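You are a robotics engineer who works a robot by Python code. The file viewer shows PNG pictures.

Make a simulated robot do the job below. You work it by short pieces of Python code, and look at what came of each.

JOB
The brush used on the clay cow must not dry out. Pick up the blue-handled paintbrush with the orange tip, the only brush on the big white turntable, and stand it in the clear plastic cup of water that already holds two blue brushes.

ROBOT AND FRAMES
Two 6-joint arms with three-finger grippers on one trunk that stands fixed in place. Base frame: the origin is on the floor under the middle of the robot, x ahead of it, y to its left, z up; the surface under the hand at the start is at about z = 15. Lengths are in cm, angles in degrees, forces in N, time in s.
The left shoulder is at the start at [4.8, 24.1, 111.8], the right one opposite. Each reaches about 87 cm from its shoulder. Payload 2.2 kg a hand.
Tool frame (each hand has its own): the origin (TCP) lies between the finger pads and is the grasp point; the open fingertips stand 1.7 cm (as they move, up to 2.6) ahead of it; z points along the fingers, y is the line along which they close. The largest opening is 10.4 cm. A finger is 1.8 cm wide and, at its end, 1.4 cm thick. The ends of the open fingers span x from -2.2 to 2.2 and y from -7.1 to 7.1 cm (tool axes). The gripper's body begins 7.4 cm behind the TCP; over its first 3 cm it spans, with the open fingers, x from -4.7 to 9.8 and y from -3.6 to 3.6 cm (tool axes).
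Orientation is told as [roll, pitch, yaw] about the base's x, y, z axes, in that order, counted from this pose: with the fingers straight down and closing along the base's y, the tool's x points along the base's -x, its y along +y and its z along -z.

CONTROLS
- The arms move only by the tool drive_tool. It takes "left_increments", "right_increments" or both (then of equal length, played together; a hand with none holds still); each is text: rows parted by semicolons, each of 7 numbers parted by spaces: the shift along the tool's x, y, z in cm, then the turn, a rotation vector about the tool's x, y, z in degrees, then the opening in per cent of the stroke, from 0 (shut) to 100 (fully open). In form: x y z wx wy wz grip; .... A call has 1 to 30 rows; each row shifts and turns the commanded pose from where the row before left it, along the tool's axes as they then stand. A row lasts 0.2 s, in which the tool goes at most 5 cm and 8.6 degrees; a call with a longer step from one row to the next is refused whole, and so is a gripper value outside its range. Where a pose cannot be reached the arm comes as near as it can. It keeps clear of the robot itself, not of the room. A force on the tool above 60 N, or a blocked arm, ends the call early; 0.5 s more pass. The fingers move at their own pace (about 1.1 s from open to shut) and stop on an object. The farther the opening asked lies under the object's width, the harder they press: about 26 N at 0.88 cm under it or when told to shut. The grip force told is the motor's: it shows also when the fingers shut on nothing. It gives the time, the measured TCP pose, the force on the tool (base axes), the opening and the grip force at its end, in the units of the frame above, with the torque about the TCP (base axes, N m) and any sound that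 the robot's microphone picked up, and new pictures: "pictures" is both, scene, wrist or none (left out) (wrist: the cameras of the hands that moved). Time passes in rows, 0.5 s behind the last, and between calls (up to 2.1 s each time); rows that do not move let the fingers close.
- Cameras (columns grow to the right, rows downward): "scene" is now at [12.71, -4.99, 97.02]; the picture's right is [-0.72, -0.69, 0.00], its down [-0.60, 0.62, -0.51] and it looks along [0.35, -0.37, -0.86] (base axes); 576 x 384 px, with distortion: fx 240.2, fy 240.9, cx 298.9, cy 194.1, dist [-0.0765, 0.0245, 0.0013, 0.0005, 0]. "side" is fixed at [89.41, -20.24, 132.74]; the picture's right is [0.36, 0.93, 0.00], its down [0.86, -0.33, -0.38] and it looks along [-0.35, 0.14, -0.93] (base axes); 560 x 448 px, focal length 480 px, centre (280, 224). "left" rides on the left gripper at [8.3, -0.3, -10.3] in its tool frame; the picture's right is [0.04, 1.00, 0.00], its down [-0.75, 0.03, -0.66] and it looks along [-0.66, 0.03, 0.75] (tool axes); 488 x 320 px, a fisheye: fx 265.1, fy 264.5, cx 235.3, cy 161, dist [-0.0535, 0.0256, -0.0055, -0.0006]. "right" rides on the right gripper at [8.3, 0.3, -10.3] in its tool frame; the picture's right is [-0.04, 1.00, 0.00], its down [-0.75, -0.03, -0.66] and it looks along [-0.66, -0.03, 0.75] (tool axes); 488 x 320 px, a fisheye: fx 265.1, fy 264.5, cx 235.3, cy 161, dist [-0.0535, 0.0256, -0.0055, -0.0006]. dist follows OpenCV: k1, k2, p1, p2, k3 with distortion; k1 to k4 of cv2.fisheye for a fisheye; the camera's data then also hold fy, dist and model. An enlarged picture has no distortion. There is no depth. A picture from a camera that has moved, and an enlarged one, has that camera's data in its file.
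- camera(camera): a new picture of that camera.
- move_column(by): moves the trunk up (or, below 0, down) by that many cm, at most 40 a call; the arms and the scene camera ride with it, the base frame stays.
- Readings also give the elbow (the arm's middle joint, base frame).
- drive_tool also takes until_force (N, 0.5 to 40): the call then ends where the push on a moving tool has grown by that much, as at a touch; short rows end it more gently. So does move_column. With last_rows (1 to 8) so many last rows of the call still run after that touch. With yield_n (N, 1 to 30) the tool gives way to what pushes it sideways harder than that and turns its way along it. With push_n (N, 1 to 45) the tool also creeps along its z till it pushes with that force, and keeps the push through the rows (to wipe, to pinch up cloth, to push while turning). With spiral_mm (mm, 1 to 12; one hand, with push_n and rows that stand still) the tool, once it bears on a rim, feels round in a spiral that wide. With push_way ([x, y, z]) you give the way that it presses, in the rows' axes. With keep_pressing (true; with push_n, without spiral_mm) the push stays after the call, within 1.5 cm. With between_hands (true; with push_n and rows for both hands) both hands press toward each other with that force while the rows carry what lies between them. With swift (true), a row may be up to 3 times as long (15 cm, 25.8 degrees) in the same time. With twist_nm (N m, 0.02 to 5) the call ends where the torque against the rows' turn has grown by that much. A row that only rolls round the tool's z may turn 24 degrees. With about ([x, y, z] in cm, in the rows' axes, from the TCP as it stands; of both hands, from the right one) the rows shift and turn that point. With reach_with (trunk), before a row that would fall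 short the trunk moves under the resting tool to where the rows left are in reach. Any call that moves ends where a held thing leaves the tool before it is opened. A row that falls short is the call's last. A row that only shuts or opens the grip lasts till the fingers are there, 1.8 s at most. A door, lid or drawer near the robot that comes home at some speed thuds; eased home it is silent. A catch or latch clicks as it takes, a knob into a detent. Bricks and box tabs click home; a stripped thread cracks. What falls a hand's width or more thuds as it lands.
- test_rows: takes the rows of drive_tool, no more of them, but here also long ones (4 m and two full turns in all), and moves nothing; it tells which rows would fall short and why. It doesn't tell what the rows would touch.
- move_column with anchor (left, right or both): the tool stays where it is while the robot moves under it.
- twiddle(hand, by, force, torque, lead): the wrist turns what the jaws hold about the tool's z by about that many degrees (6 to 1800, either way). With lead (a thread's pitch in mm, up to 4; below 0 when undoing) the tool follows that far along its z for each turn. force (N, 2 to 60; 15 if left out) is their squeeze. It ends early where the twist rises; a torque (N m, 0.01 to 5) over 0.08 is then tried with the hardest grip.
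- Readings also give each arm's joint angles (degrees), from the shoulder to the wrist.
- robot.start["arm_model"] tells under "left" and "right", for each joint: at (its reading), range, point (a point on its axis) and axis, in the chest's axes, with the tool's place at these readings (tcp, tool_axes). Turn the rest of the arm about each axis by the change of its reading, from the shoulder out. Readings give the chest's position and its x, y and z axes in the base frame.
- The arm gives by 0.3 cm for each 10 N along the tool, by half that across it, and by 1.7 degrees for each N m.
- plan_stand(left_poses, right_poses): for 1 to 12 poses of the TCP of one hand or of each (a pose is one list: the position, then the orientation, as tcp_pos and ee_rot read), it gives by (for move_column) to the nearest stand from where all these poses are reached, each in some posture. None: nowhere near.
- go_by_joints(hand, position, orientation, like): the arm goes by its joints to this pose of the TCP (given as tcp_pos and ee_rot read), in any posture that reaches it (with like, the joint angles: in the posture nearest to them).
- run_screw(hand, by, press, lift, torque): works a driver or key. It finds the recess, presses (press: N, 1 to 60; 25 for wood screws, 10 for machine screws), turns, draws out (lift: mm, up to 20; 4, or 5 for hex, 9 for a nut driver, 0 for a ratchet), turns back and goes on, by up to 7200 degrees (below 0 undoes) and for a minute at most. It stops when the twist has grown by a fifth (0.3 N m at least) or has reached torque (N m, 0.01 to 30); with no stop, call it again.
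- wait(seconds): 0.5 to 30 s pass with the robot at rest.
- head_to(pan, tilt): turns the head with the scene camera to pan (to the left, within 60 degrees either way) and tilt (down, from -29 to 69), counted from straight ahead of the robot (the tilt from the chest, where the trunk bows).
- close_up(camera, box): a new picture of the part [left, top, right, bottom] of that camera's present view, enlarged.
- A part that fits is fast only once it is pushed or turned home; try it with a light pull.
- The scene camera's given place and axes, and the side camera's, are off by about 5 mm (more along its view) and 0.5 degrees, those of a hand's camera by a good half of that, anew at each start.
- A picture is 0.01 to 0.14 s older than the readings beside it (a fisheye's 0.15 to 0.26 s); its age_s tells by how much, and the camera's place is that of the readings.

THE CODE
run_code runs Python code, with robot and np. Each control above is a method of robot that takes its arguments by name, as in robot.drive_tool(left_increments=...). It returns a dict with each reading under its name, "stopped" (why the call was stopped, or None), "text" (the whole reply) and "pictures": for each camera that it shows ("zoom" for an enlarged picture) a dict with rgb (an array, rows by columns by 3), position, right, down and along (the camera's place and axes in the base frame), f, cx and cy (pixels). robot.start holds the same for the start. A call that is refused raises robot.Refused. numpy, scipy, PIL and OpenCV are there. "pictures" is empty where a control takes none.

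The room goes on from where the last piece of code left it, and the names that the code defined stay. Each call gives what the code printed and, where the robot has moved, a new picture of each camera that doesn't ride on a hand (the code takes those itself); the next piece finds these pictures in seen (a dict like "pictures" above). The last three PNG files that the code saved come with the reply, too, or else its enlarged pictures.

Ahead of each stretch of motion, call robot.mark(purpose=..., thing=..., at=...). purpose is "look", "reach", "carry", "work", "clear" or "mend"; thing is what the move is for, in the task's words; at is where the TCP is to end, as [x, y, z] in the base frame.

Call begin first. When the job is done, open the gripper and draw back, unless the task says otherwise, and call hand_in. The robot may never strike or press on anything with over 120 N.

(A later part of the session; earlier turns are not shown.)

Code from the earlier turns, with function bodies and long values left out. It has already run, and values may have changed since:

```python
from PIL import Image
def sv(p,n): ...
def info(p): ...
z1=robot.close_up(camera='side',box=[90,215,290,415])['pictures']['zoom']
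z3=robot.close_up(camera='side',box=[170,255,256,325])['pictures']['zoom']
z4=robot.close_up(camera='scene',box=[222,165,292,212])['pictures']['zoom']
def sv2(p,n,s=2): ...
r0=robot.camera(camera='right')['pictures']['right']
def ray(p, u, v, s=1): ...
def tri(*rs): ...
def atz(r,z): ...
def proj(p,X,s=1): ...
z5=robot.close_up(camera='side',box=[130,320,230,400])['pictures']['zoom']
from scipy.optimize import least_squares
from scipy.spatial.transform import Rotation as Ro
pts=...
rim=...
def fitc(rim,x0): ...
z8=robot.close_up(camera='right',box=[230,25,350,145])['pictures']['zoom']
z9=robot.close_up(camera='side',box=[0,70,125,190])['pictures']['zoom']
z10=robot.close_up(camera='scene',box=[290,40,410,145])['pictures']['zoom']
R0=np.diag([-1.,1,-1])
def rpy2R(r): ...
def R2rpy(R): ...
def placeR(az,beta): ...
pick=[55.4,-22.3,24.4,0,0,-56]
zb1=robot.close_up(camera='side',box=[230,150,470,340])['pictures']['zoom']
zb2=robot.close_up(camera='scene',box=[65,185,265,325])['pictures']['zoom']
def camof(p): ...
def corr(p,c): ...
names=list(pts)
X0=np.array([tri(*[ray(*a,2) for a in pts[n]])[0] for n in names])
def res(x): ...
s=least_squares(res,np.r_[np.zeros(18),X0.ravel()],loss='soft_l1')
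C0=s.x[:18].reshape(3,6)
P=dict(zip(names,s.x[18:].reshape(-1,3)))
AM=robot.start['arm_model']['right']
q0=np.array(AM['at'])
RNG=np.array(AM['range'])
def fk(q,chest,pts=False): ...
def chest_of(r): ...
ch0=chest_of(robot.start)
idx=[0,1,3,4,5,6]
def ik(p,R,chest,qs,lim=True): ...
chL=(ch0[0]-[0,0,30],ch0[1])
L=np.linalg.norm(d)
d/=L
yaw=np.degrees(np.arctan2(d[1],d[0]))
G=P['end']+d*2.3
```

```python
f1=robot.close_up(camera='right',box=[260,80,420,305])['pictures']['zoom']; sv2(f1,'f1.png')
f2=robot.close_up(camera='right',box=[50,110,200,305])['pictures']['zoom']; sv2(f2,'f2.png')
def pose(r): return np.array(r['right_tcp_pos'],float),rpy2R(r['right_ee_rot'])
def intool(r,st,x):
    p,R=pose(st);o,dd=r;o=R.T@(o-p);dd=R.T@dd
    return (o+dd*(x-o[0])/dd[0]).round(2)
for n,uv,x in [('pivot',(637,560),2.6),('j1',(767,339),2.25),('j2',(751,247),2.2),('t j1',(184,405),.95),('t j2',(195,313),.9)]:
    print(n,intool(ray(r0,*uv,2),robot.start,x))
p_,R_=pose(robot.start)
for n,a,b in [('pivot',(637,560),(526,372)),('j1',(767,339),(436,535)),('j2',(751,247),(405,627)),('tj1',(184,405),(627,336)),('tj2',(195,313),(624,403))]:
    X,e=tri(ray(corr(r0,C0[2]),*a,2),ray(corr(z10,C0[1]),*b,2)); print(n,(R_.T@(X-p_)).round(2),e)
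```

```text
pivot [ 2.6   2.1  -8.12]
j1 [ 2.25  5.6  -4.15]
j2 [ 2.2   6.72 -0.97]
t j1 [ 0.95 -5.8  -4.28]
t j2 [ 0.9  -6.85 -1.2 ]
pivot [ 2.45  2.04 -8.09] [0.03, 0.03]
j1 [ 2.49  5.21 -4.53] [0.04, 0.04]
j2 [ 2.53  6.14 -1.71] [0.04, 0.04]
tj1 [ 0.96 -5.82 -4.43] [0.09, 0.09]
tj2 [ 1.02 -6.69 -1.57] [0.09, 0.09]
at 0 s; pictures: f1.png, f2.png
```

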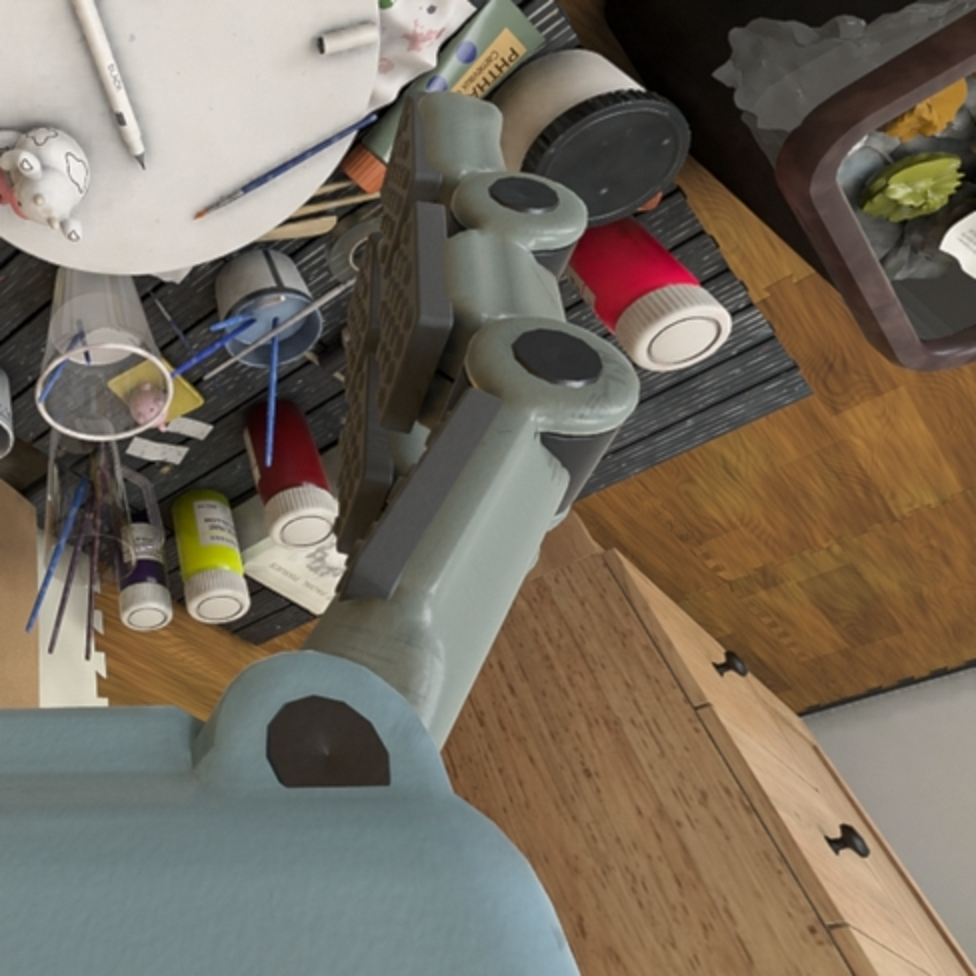

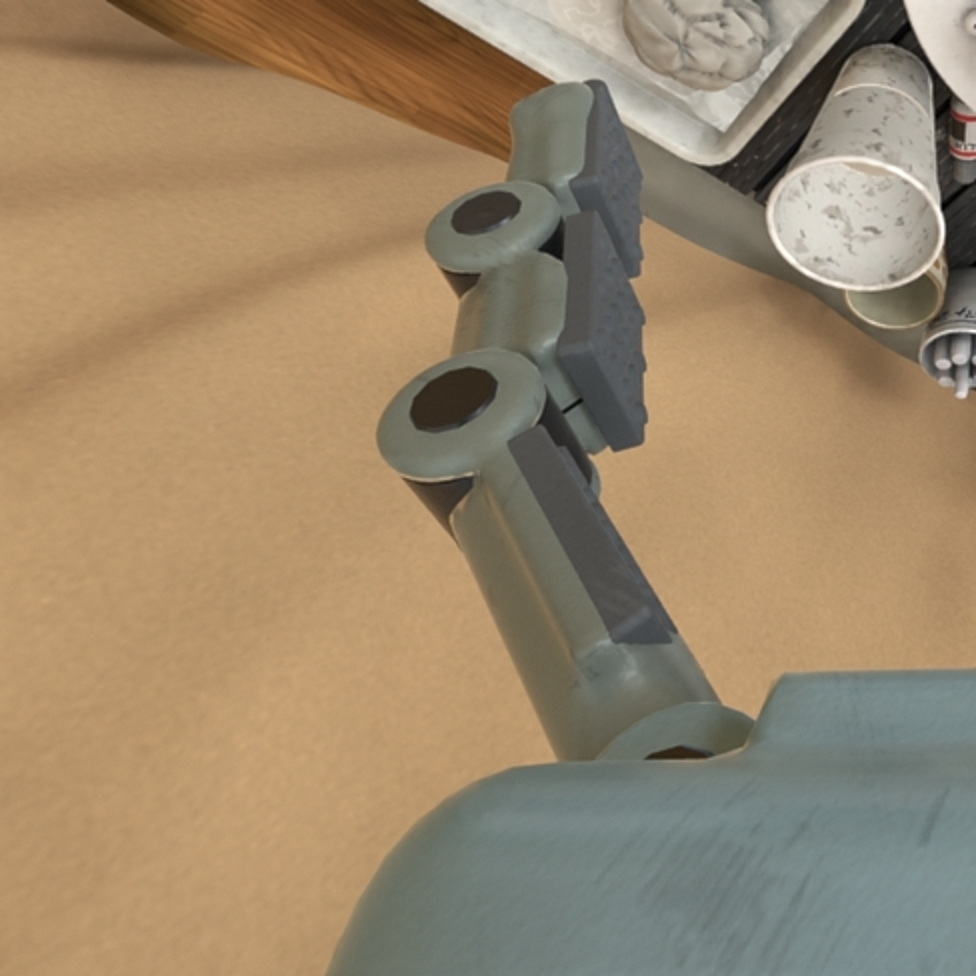

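```python
def rows_from(p,R,path):
    out=[]
    for pn,Rn,g in path:
        dp=R.T@(pn-p); w=np.degrees(Ro.from_matrix(R.T@Rn).as_rotvec())
        out.append(' '.join('%.3f'%v for v in list(dp)+list(w))+' %.1f'%g); p,R=pn,Rn
    return '; '.join(out)
def ease(t): return 0.5-0.5*np.cos(np.pi*t)
def line(p,R,p1,R1,n,g0,g1):
    w=Ro.from_matrix(R.T@R1).as_rotvec()
    return [(p+(p1-p)*ease(i/n),R@Ro.from_rotvec(w*ease(i/n)).as_matrix(),g0+(g1-g0)*min(1,i/(n*0.8))) for i in range(1,n+1)]
def show(r):
    print({k:r[k] for k in r if k.startswith('right_') or k in('stopped','t','chest position','chest axes','trunk travel left (down, up)','left_tcp_pos')})
p,R=pose(robot.start); Rg=rpy2R([0,0,yaw])
rows=rows_from(p,R,line(p,R,np.r_[G[:2],60.5],Rg,11,100,20))
print(robot.test_rows(right_increments=rows)['text'])
robot.mark(purpose='reach',thing='blue-handled paintbrush with the orange tip',at=[round(G[0],1),round(G[1],1),23.2])
r=robot.drive_tool(right_increments=rows,pictures='wrist'); show(r); rA=r
if not r['stopped']:
    wA=robot.close_up(camera='right',box=[150,0,330,180])['pictures']['zoom']; sv2(wA,'wA.png')
    r=robot.move_column(by=-31); print(r['text']); rB=r
    wB=robot.camera(camera='right')['pictures']['right']; sv2(wB,'wB.png')
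```

```text
every row is in reach
{'stopped': None, 't': 2.8, 'left_tcp_pos': [51.72, 24.11, 71.21], 'right_tcp_pos': [55.22, -21.87, 60.56], 'right_ee_rot': [-0.1, -0.1, -56.2], 'right_ft_force': [1.5, -0.5, -0.5], 'right_moment': [0.02, 0.04, -0.03], 'right_opening': 2.07, 'right_gripper_force': 0.1, 'right_joint angles': [33.6, -2.6, 0.0, 66.5, -2.4, -93.9, 57.1], 'right_elbow': [23.24, -22.53, 82.77], 'trunk travel left (down, up)': [-31.2, 43.0], 'chest position': [2.88, -0.03, 111.98], 'chest axes': [[0.994, 0.0, -0.1098], [0.0, 1.0, 0.0], [0.1098, 0.0, 0.994]]}
t: 7.4
left_tcp_pos: [43.63, 23.58, 27.82]
left_ee_rot: [-4.4, 19.7, -1.8]
left_ft_force: [1.7, 0.8, 1.2]
left_moment: [-0.1, -0.02, 0.07]
left_opening: 10.41
left_gripper_force: 0.1
left_joint angles: [31.0, 1.4, 0.0, 92.7, 5.6, -116.4, 0.2]
left_elbow: [19.09, 24.71, 47.02]
right_tcp_pos: [54.97, -21.93, 29.74]
right_ee_rot: [-0.3, 0.3, -56.1]
right_ft_force: [-0.2, -0.7, -0.3]
right_moment: [0.01, -0.01, 0.01]
right_opening: 2.07
right_gripper_force: 0.0
right_joint angles: [38.6, -3.3, 0.0, 89.2, -3.3, -101.1, 56.2]
right_elbow: [23.47, -22.01, 48.27]
trunk travel left (down, up): [-1.2, 73.0]
chest position: [11.9, 0.03, 82.0]
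chest axes: [[0.8903, 0.0002, -0.4553], [-0.0002, 1.0, 0.0], [0.4553, 0.0001, 0.8903]]
head pan, tilt: [-46.2, 59.4]
stops so far: 1, the hardest at 87 N
stopped: the force on the tool passed its limit at 87 N (the readings are from after the stop); the commanded pose is now the measured one
the left hand was carried 8.1 cm aside
at 8 s; hardest force stop 87 N; pictures: scene, side, wA.png, wB.png
```

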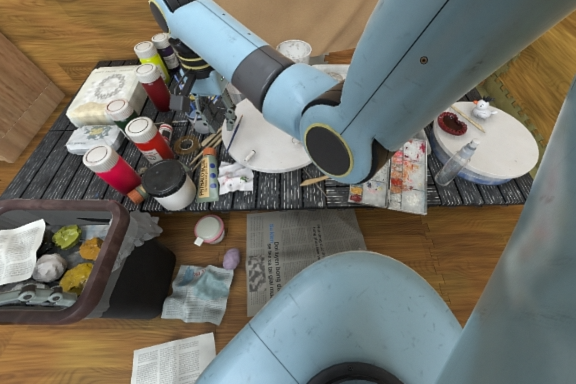

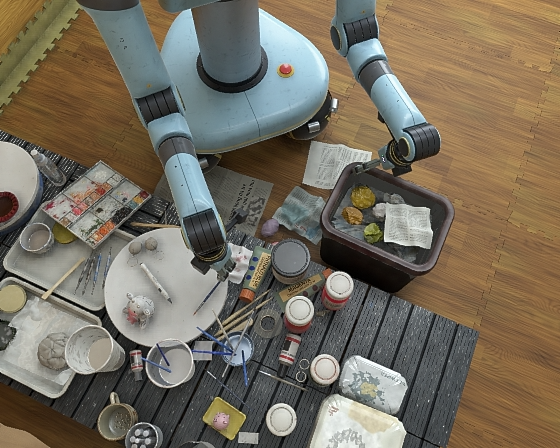

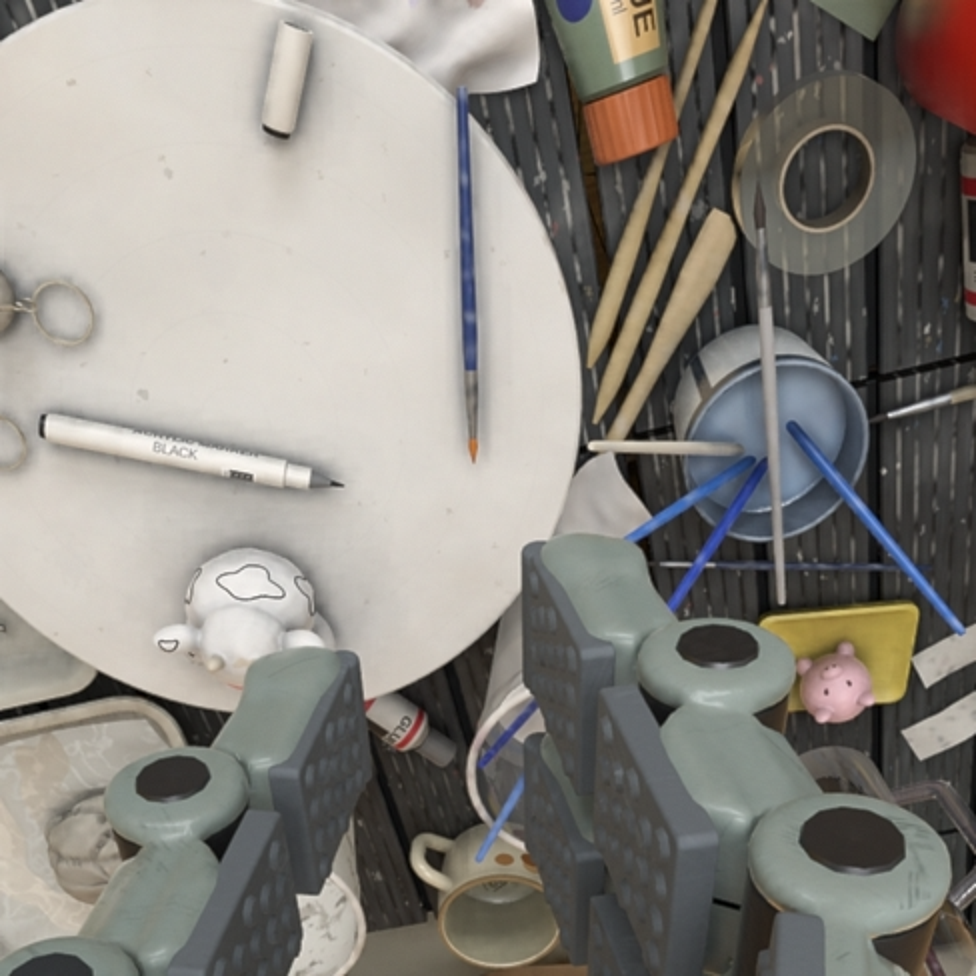

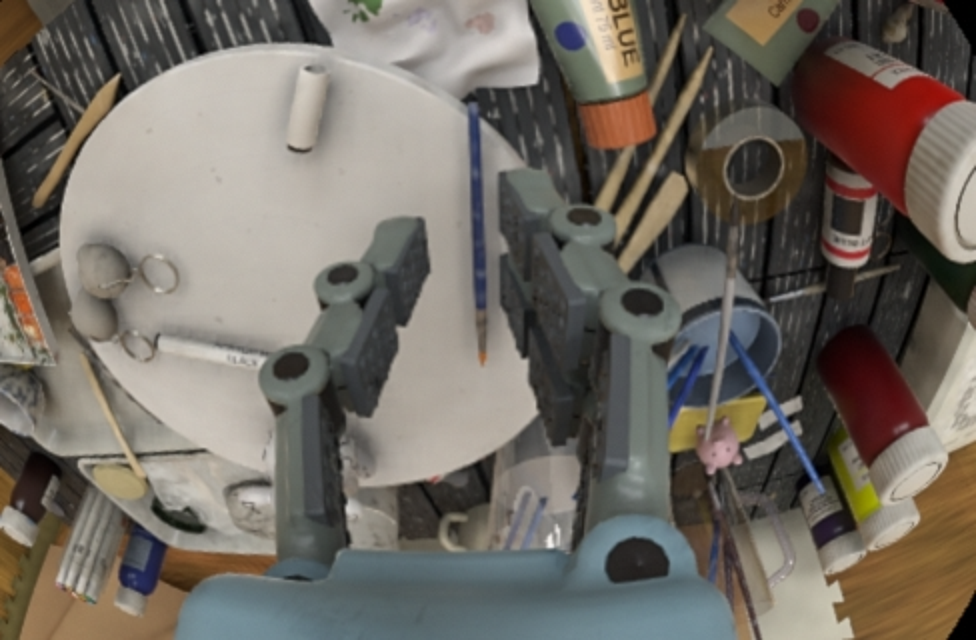

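```python
zb3=robot.close_up(camera='side',box=[230,150,470,340])['pictures']['zoom']; sv2(zb3,'zb3.png')
lw=robot.camera(camera='left')['pictures']['left']; sv2(lw,'lw.png')
a=robot.start['pictures']['side']['rgb'].astype(int); b=seen['side']['rgb'].astype(int)
Image.fromarray(np.clip(np.abs(a-b)*3,0,255).astype('uint8')).resize((1120,896)).save('diff.png')
pl=np.array(rB['left_tcp_pos']);Rl=rpy2R(rB['left_ee_rot'])
for dv,rp in [([0,0,14],[-4.4,19.7,-1.8]),([0,0,14],[0,-5,0]),([2,0,15],[0,-10,0])]:
    print(dv,rp,robot.test_rows(left_increments=rows_from(pl,Rl,line(pl,Rl,pl+dv,rpy2R(rp),7,100,100)))['text'])
```

```text
[0, 0, 14] [-4.4, 19.7, -1.8] left hand would fall short: row 1, 2, 3, 4, 5, 6, 7 (row 1: joint 5 at its end (1 is at the shoulder); short by 0.7 cm and 1.0 degrees; the last pose is in reach with the trunk moved by 15.0 cm; with reach_with the robot looks for a place from which the rows are in reach)
[0, 0, 14] [0, -5, 0] left hand would fall short: row 1, 2, 3, 4, 5, 6, 7 (row 1: joint 5 at its end (1 is at the shoulder); short by 0.7 cm and 1.0 degrees; the last pose is in reach with the trunk moved by 5.0 cm; with reach_with the robot looks for a place from which the rows are in reach)
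[2, 0, 15] [0, -10, 0] left hand would fall short: row 1, 2, 3, 4, 5, 6, 7 (row 1: joint 5 at its end (1 is at the shoulder); short by 0.8 cm and 1.0 degrees; the last pose is in reach with the trunk moved by 5.0 cm; with reach_with the robot looks for a place from which the rows are in reach)
at 8 s; pictures: scene, side, zb3.png, lw.png, diff.png
```

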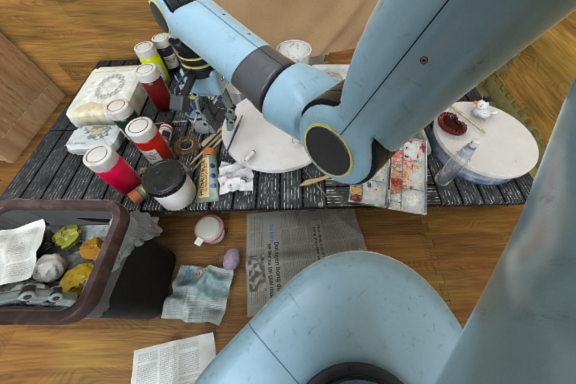

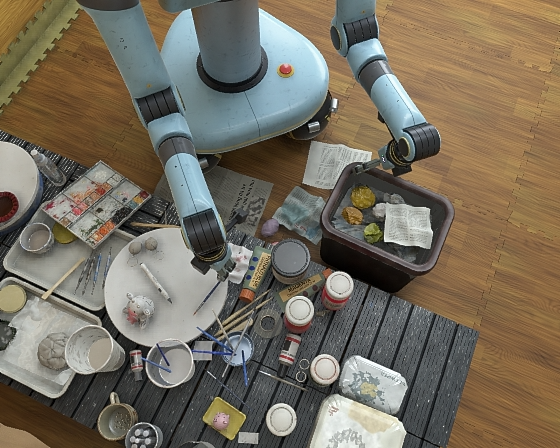

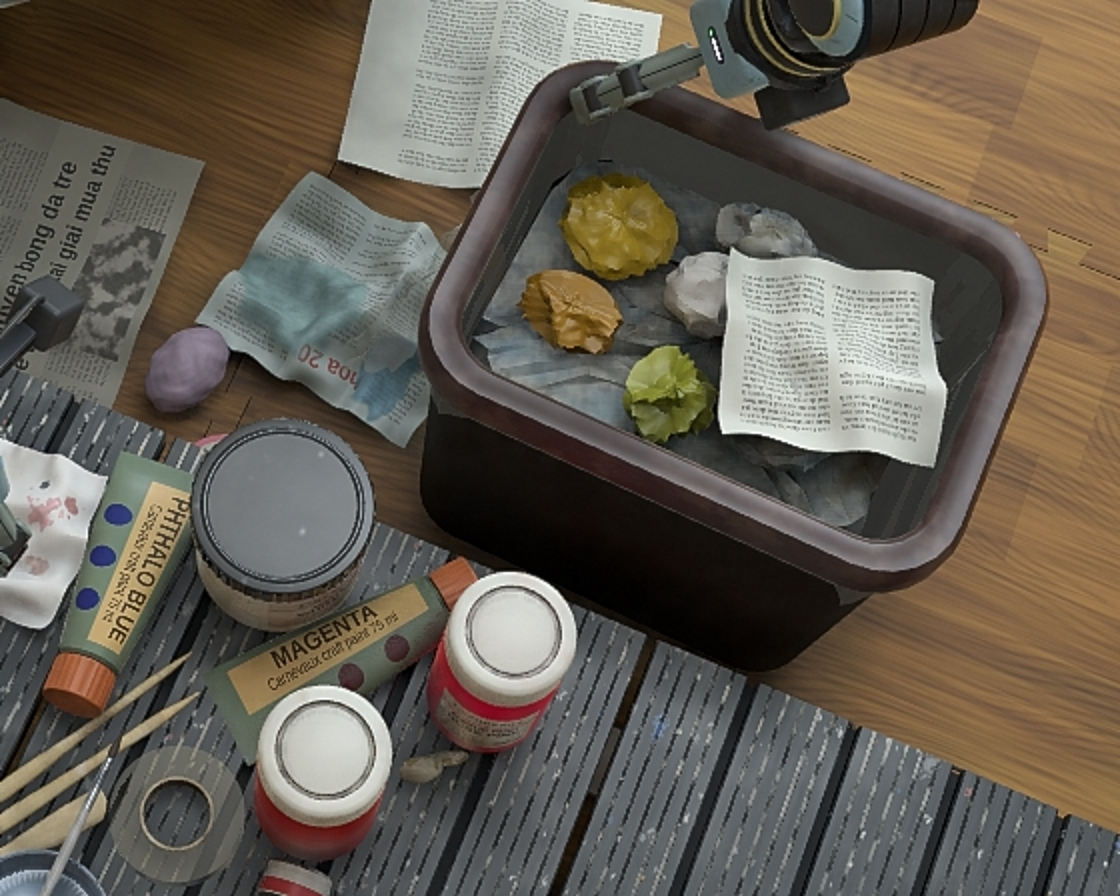

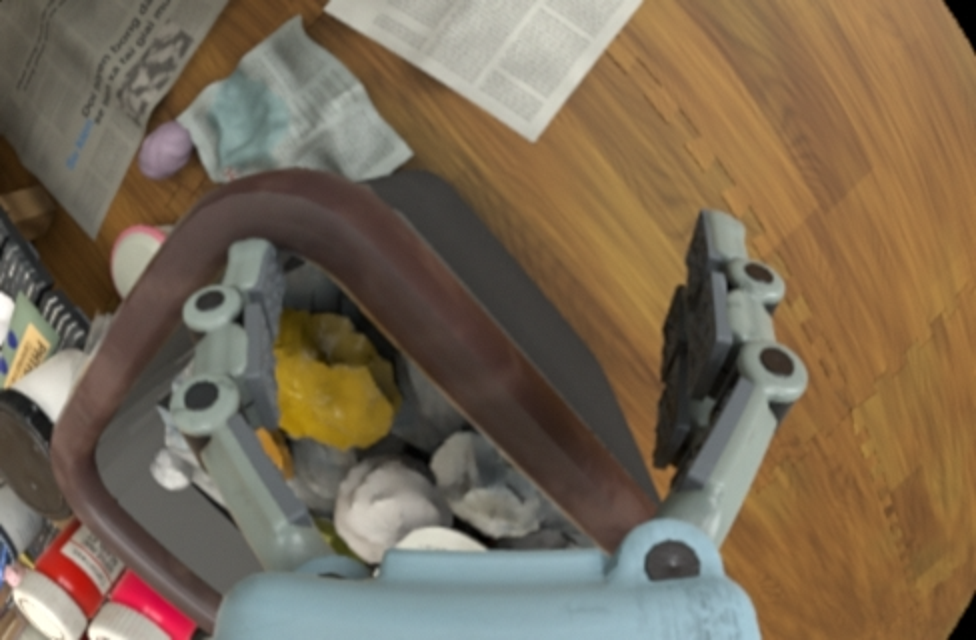

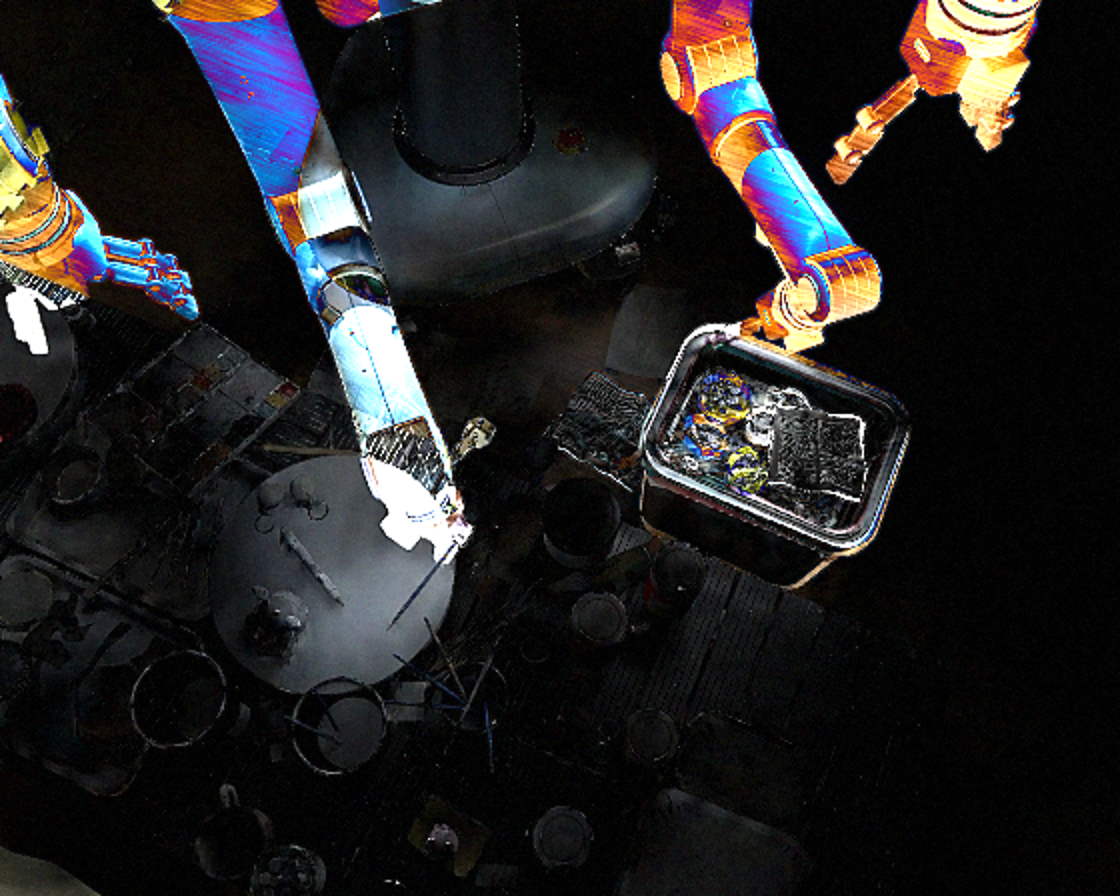

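```python
def lpath(dv,rp,n=8):
    R1=rpy2R(rp); w=Ro.from_matrix(Rl.T@R1).as_rotvec(); out=[]
    for i in range(1,n+1):
        e=ease(i/n); out.append((pl+np.array(dv)*e,Rl@Ro.from_rotvec(w*(0.1+0.9*e)).as_matrix(),100))
    return rows_from(pl,Rl,out)
for dv,rp in [([3,1,14],[0,-20,0]),([5,1,14],[0,-20,0]),([5,1,14],[0,-28,0])]:
    print(dv,rp,robot.test_rows(left_increments=lpath(dv,rp))['text'])
print('foil before',tri(ray(corr(zb1,C0[0]),531,390,2),ray(corr(zb2,C0[1]),618,390,2)))
l1=robot.close_up(camera='left',box=[20,120,220,320])['pictures']['zoom']; sv2(l1,'l1.png')
s1=robot.close_up(camera='scene',box=[0,190,200,330])['pictures']['zoom']; sv2(s1,'s1.png')
```

```text
[3, 1, 14] [0, -20, 0] every row is in reach
[5, 1, 14] [0, -20, 0] every row is in reach
[5, 1, 14] [0, -28, 0] every row is in reach
foil before (array([55.67,  9.36, 23.09]), [0.09, 0.09])
at 8 s; pictures: scene, side, l1.png, s1.png
```

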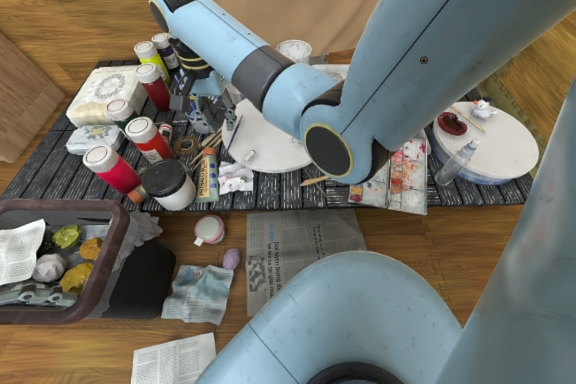

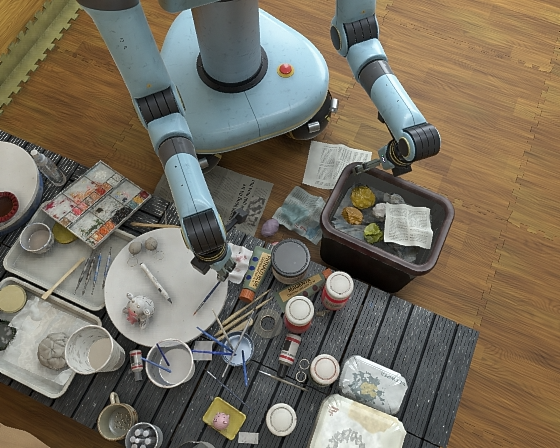

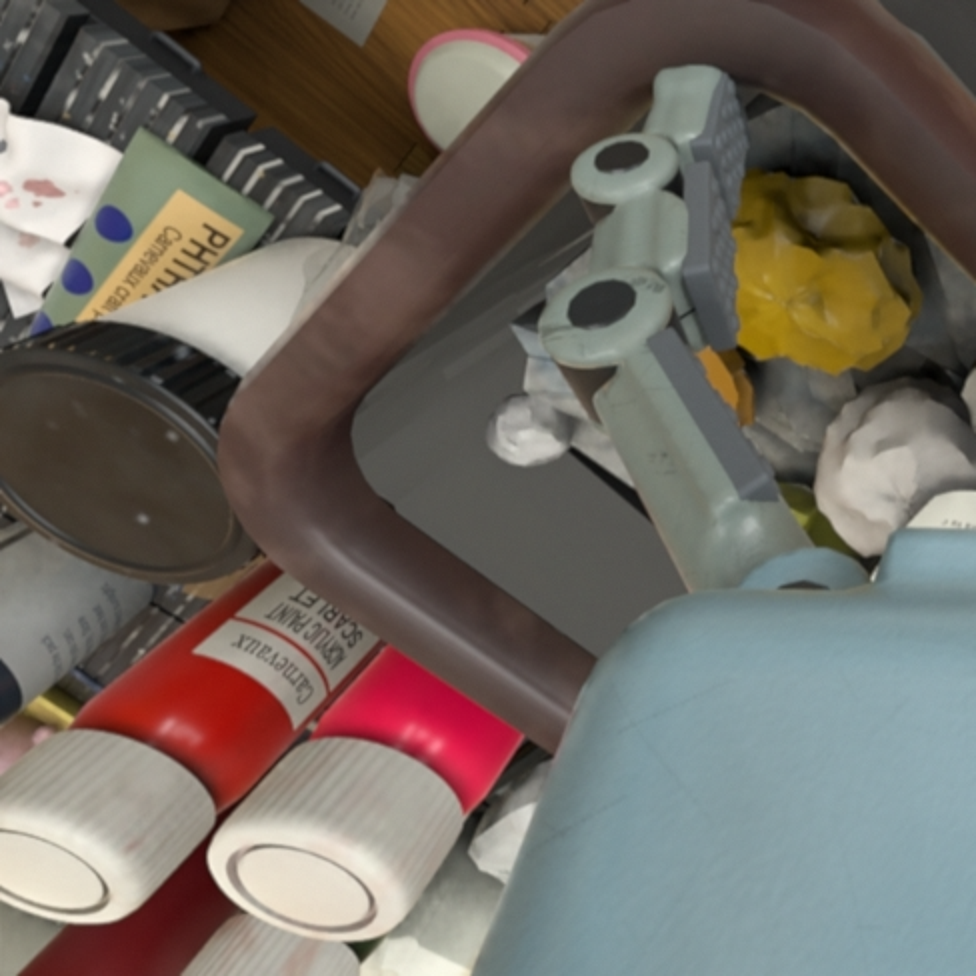

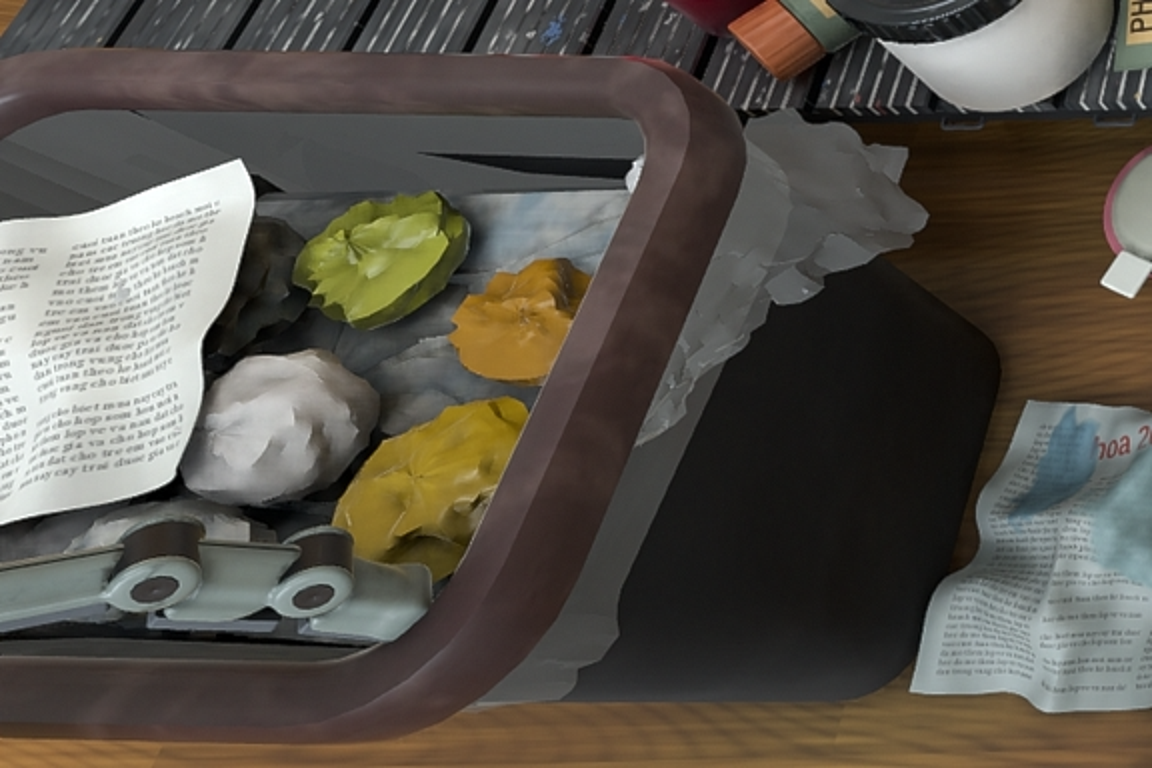

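```python
print('foil now',tri(ray(l1,527,430,2),ray(s1,662,178,2)))
robot.mark(purpose='mend',thing='lift the left hand clear of the bin',at=[round(v,1) for v in pl+[3,1,14]])
r=robot.drive_tool(left_increments=lpath([3,1,14],[0,-20,0],10),pictures='none'); print(r['text']); rB=r
zb4=robot.close_up(camera='side',box=[230,150,470,340])['pictures']['zoom']; sv2(zb4,'zb4.png')
wB=robot.close_up(camera='right',box=[135,30,335,200])['pictures']['zoom']; sv2(wB,'wB.png')
sB=robot.close_up(camera='scene',box=[175,95,280,165])['pictures']['zoom']; sv2(sB,'sB.png')
```

```text
foil now (array([56.05,  7.55, 21.81]), [0.12, 0.12])
t: 10.0
left_tcp_pos: [46.7, 24.47, 41.89]
left_ee_rot: [0.3, -19.6, -0.2]
left_ft_force: [-0.6, 0.9, 0.2]
left_moment: [-0.02, 0.0, 0.03]
left_opening: 10.41
left_gripper_force: 0.1
left_joint angles: [18.7, 0.9, 0.0, 132.3, 0.6, -104.3, 0.4]
left_elbow: [11.73, 24.71, 46.87]
right_tcp_pos: [54.99, -21.94, 29.77]
right_ee_rot: [-0.3, 0.4, -56.1]
right_ft_force: [0.3, 0.6, 0.7]
right_moment: [0.04, 0.0, -0.01]
right_opening: 2.07
right_gripper_force: 0.2
right_joint angles: [38.6, -3.4, 0.0, 89.2, -3.3, -101.1, 56.2]
right_elbow: [23.42, -21.97, 47.82]
left joints allow a turn about the tool's z of: [170.0, -170.0]
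trunk travel left (down, up): [-1.2, 73.0]
chest position: [11.91, 0.02, 82.0]
chest axes: [[0.8903, 0.0, -0.4554], [0.0, 1.0, 0.0], [0.4554, 0.0, 0.8903]]
head pan, tilt: [-46.2, 59.4]
stops so far: 1, the hardest at 87 N
at 10 s; pictures: scene, side, zb4.png, wB.png, sB.png
```

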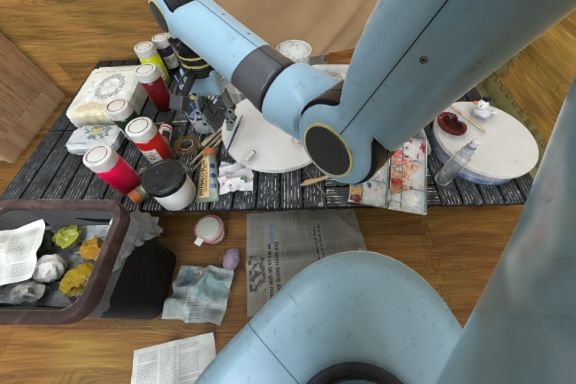

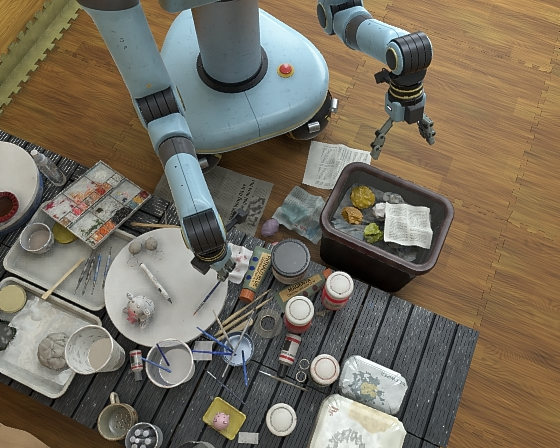

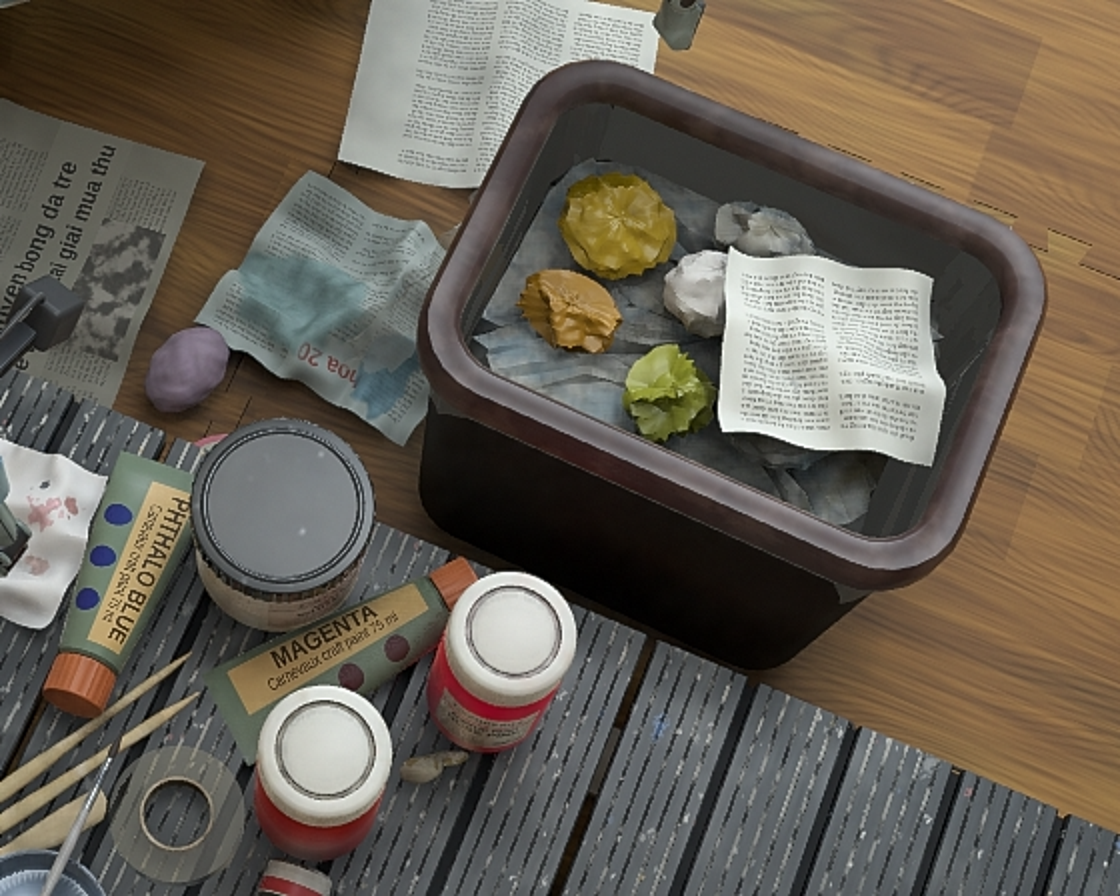

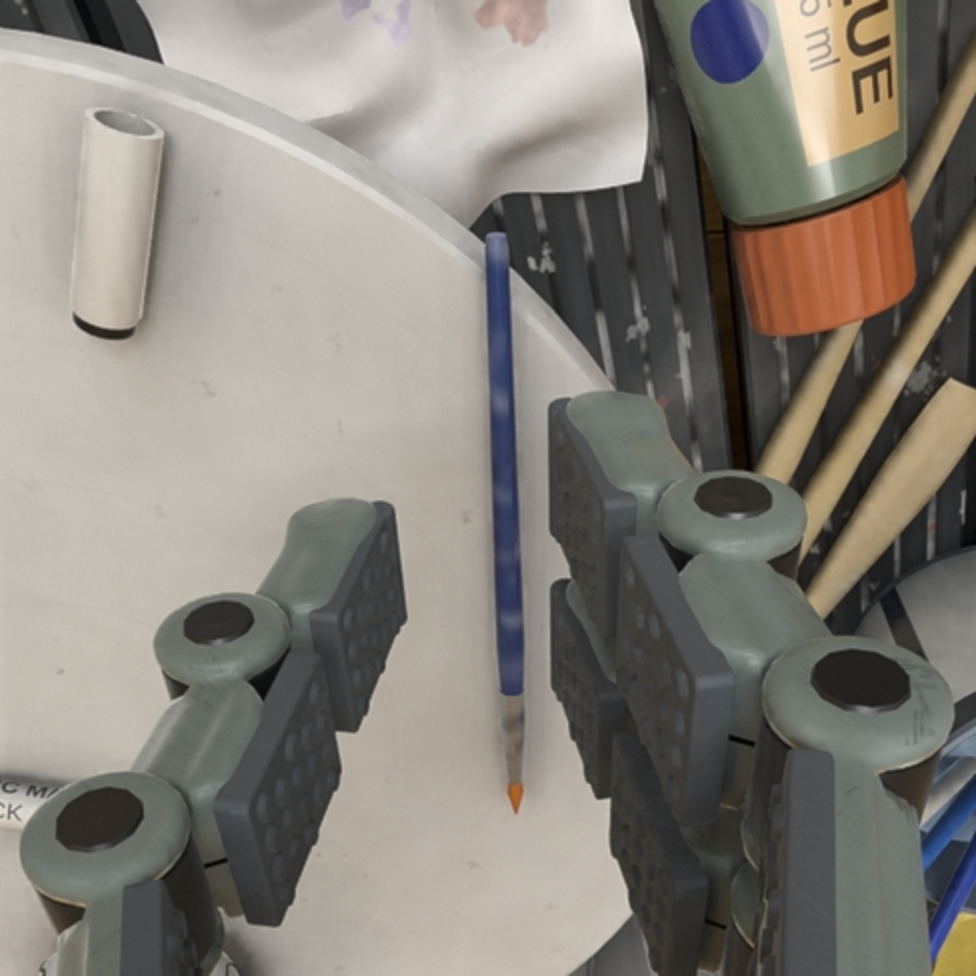

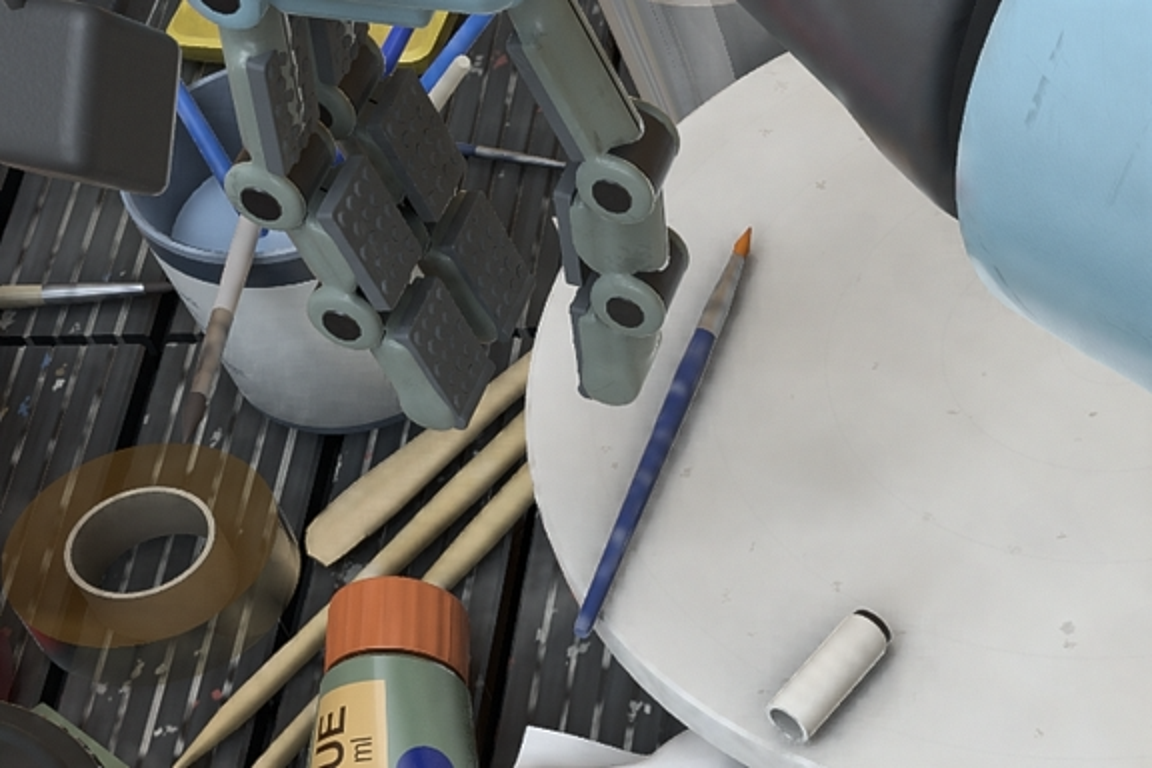

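```python
add={'end':[(wA,462,88),(wB,497,236),(sB,581,635)],'tip':[(wA,474,464),(wB,517,815),(sB,750,227)],'ferr':[(wA,471,370),(wB,511,692),(sB,706,332)],
'mtip':[(wA,345,485)],'s1':[(wA,148,340),(sB,1092,413)],'s2':[(wA,226,304),(sB,954,412),(wB,60,671)],'s3':[(wA,497,217)],'s4':[(wA,444,520),(wB,445,865),(sB,822,185)],
's5':[(wA,327,173),(wB,209,388),(sB,838,587)],'s6':[(wA,43,362)],'s7':[(wA,167,173),(sB,1067,628)],'n3 top':[(wA,591,446),(sB,463,62)],'n4 grey end':[(wA,782,602)]}
for k,v in add.items(): pts[k]=pts[k]+v
pts.update({'fj1':[(wB,861,680),(sB,259,204)],'fj2':[(wB,733,496),(sB,341,325)],'tj1':[(wB,100,819),(sB,611,196)],'tj2':[(wB,218,622),(sB,625,312)],'ftip':[(wB,551,402),(sB,463,428)],'ttip':[(wB,393,505),(sB,579,393)]})
def camof(p):
    if any(p is a for a in (z3,z5,zb1,z1,z9)) or p['position'][2]>125: return 0
    return 1 if p['position'][0]<25 and abs(p['position'][1]+5)<6 else 2
def corr(p,c):
    q=dict(p); B=np.stack([p['right'],p['down'],p['along']],1)
    B2=B@Ro.from_rotvec(np.radians(c[3:])).as_matrix()
    q['position']=np.array(p['position'])+B@c[:3]
    q['right'],q['down'],q['along']=B2.T
    return q
print(sB['position'],camof(sB),camof(wB))
names=list(pts); X0=np.array([tri(*[ray(*a,2) for a in pts[n]])[0] for n in names])
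s=least_squares(res,np.r_[np.zeros(18),X0.ravel()],loss='soft_l1',max_nfev=25)
C1=s.x[:18].reshape(3,6); print(C1.round(2), np.sqrt(np.mean(s.fun**2)))
P=dict(zip(names,s.x[18:].reshape(-1,3)))
p,R=pose(rB)
for n in names: print(n,P[n].round(2),'tool',(R.T@(P[n]-p)).round(2))
def cc(p): return corr(p,C1[camof(p)])
CUP,_=fitc({k:(cc(pp),ps) for k,(pp,ps) in rim.items()},[70,-40,30,5]);print(CUP,_)
for n,uv in [('end',(497,236)),('ferr',(511,692)),('tip',(517,815))]: print(n,atz(ray(cc(wB),*uv,2),P[n][2]).round(2))
```

```text
[14.92 -4.98 66.45] 1 2
[[ 0.05 -0.17  0.44 -0.21 -0.07 -0.11]
 [-0.06 -0.33 -0.07 -0.56 -0.18 -0.16]
 [ 0.15  0.31  0.2  -0.2  -0.07  0.14]] 5.88836603975276
cupA top [ 68.73 -42.35  32.32] tool [-24.59   0.    -2.72]
cupB top [ 66.77 -38.97  30.7 ] tool [-20.7    0.27  -1.08]
cupA water [ 71.77 -39.36  22.38] tool [-23.87   4.25   7.2 ]
cupB water [ 70.36 -39.29  22.4 ] tool [-23.03   3.12   7.19]
n1 top [ 70.3  -32.93  28.67] tool [-17.67   6.58   0.94]
n2 top [ 65.96 -30.43  28.51] tool [-13.17   4.37   1.14]
n3 top [ 63.47 -26.08  28.51] tool [-8.18  4.73  1.18]
n4 grey end [ 76.9  -28.92  22.37] tool [-18.07  14.33   7.2 ]
thin tip [ 72.73 -33.02  15.75] tool [-19.19   8.61  13.84]
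tip [ 61.62 -31.11  21.69] tool [-11.37   0.43   8.  ]
ferr [ 59.45 -27.91  21.73] tool [-7.49  0.42  7.99]
mtip [ 57.32 -34.79  21.89] tool [-12.02  -5.19   7.82]
end [ 54.2  -20.    21.49] tool [1.99 0.47 8.3 ]
s1 [ 50.75 -32.94  21.47] tool [-6.83 -9.61  8.3 ]
s2 [ 51.01 -29.96  24.19] tool [-4.47 -7.75  5.59]
s3 [ 58.4  -23.97  21.34] tool [-3.65  1.75  8.39]
s4 [ 61.81 -33.65  21.42] tool [-13.58  -0.83   8.26]
s5 [ 51.2  -25.09  21.21] tool [-0.56 -4.86  8.59]
s6 [ 45.59 -34.1   27.52] tool [ -4.87 -14.57   2.3 ]
s7 [ 46.33 -27.96  21.31] tool [ -0.22 -10.5    8.51]
paper1 [62.   16.18 27.33] tool [27.71 27.09  2.49]
paper2 [58.82 31.02 25.36] tool [41.79 32.74  4.53]
news [30.01  7.68  1.12] tool [38.32 -4.06 28.94]
news2 [49.52  6.24  0.84] tool [26.24 11.33 29.05]
lid [58.79 -4.77 24.19] tool [12.1  12.76  5.59]
pinkcap [68.19  2.06 28.84] tool [12.55 24.35  0.89]
redcap [70.12 -8.31 28.64] tool [ 2.87 20.16  1.05]
fj1 [ 56.29 -18.11  33.75] tool [ 2.48  3.19 -3.98]
fj2 [ 56.01 -18.49  30.68] tool [ 2.31  2.76 -0.91]
tj1 [ 51.94 -22.96  33.48] tool [ 0.88 -3.12 -3.69]
tj2 [ 52.33 -22.67  30.55] tool [ 0.88 -2.62 -0.76]
ftip [ 54.73 -19.55  28.  ] tool [2.12 1.13 1.78]
ttip [ 53.81 -21.8   27.96] tool [ 0.77 -0.89  1.82]
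[ 71.15 -37.79  29.47   4.75] 0.05782053384133546
end [ 54.26 -20.03  21.49]
ferr [ 59.48 -27.89  21.73]
tip [ 61.66 -31.1   21.69]
at 10 s; pictures: none, as the robot has not moved
```

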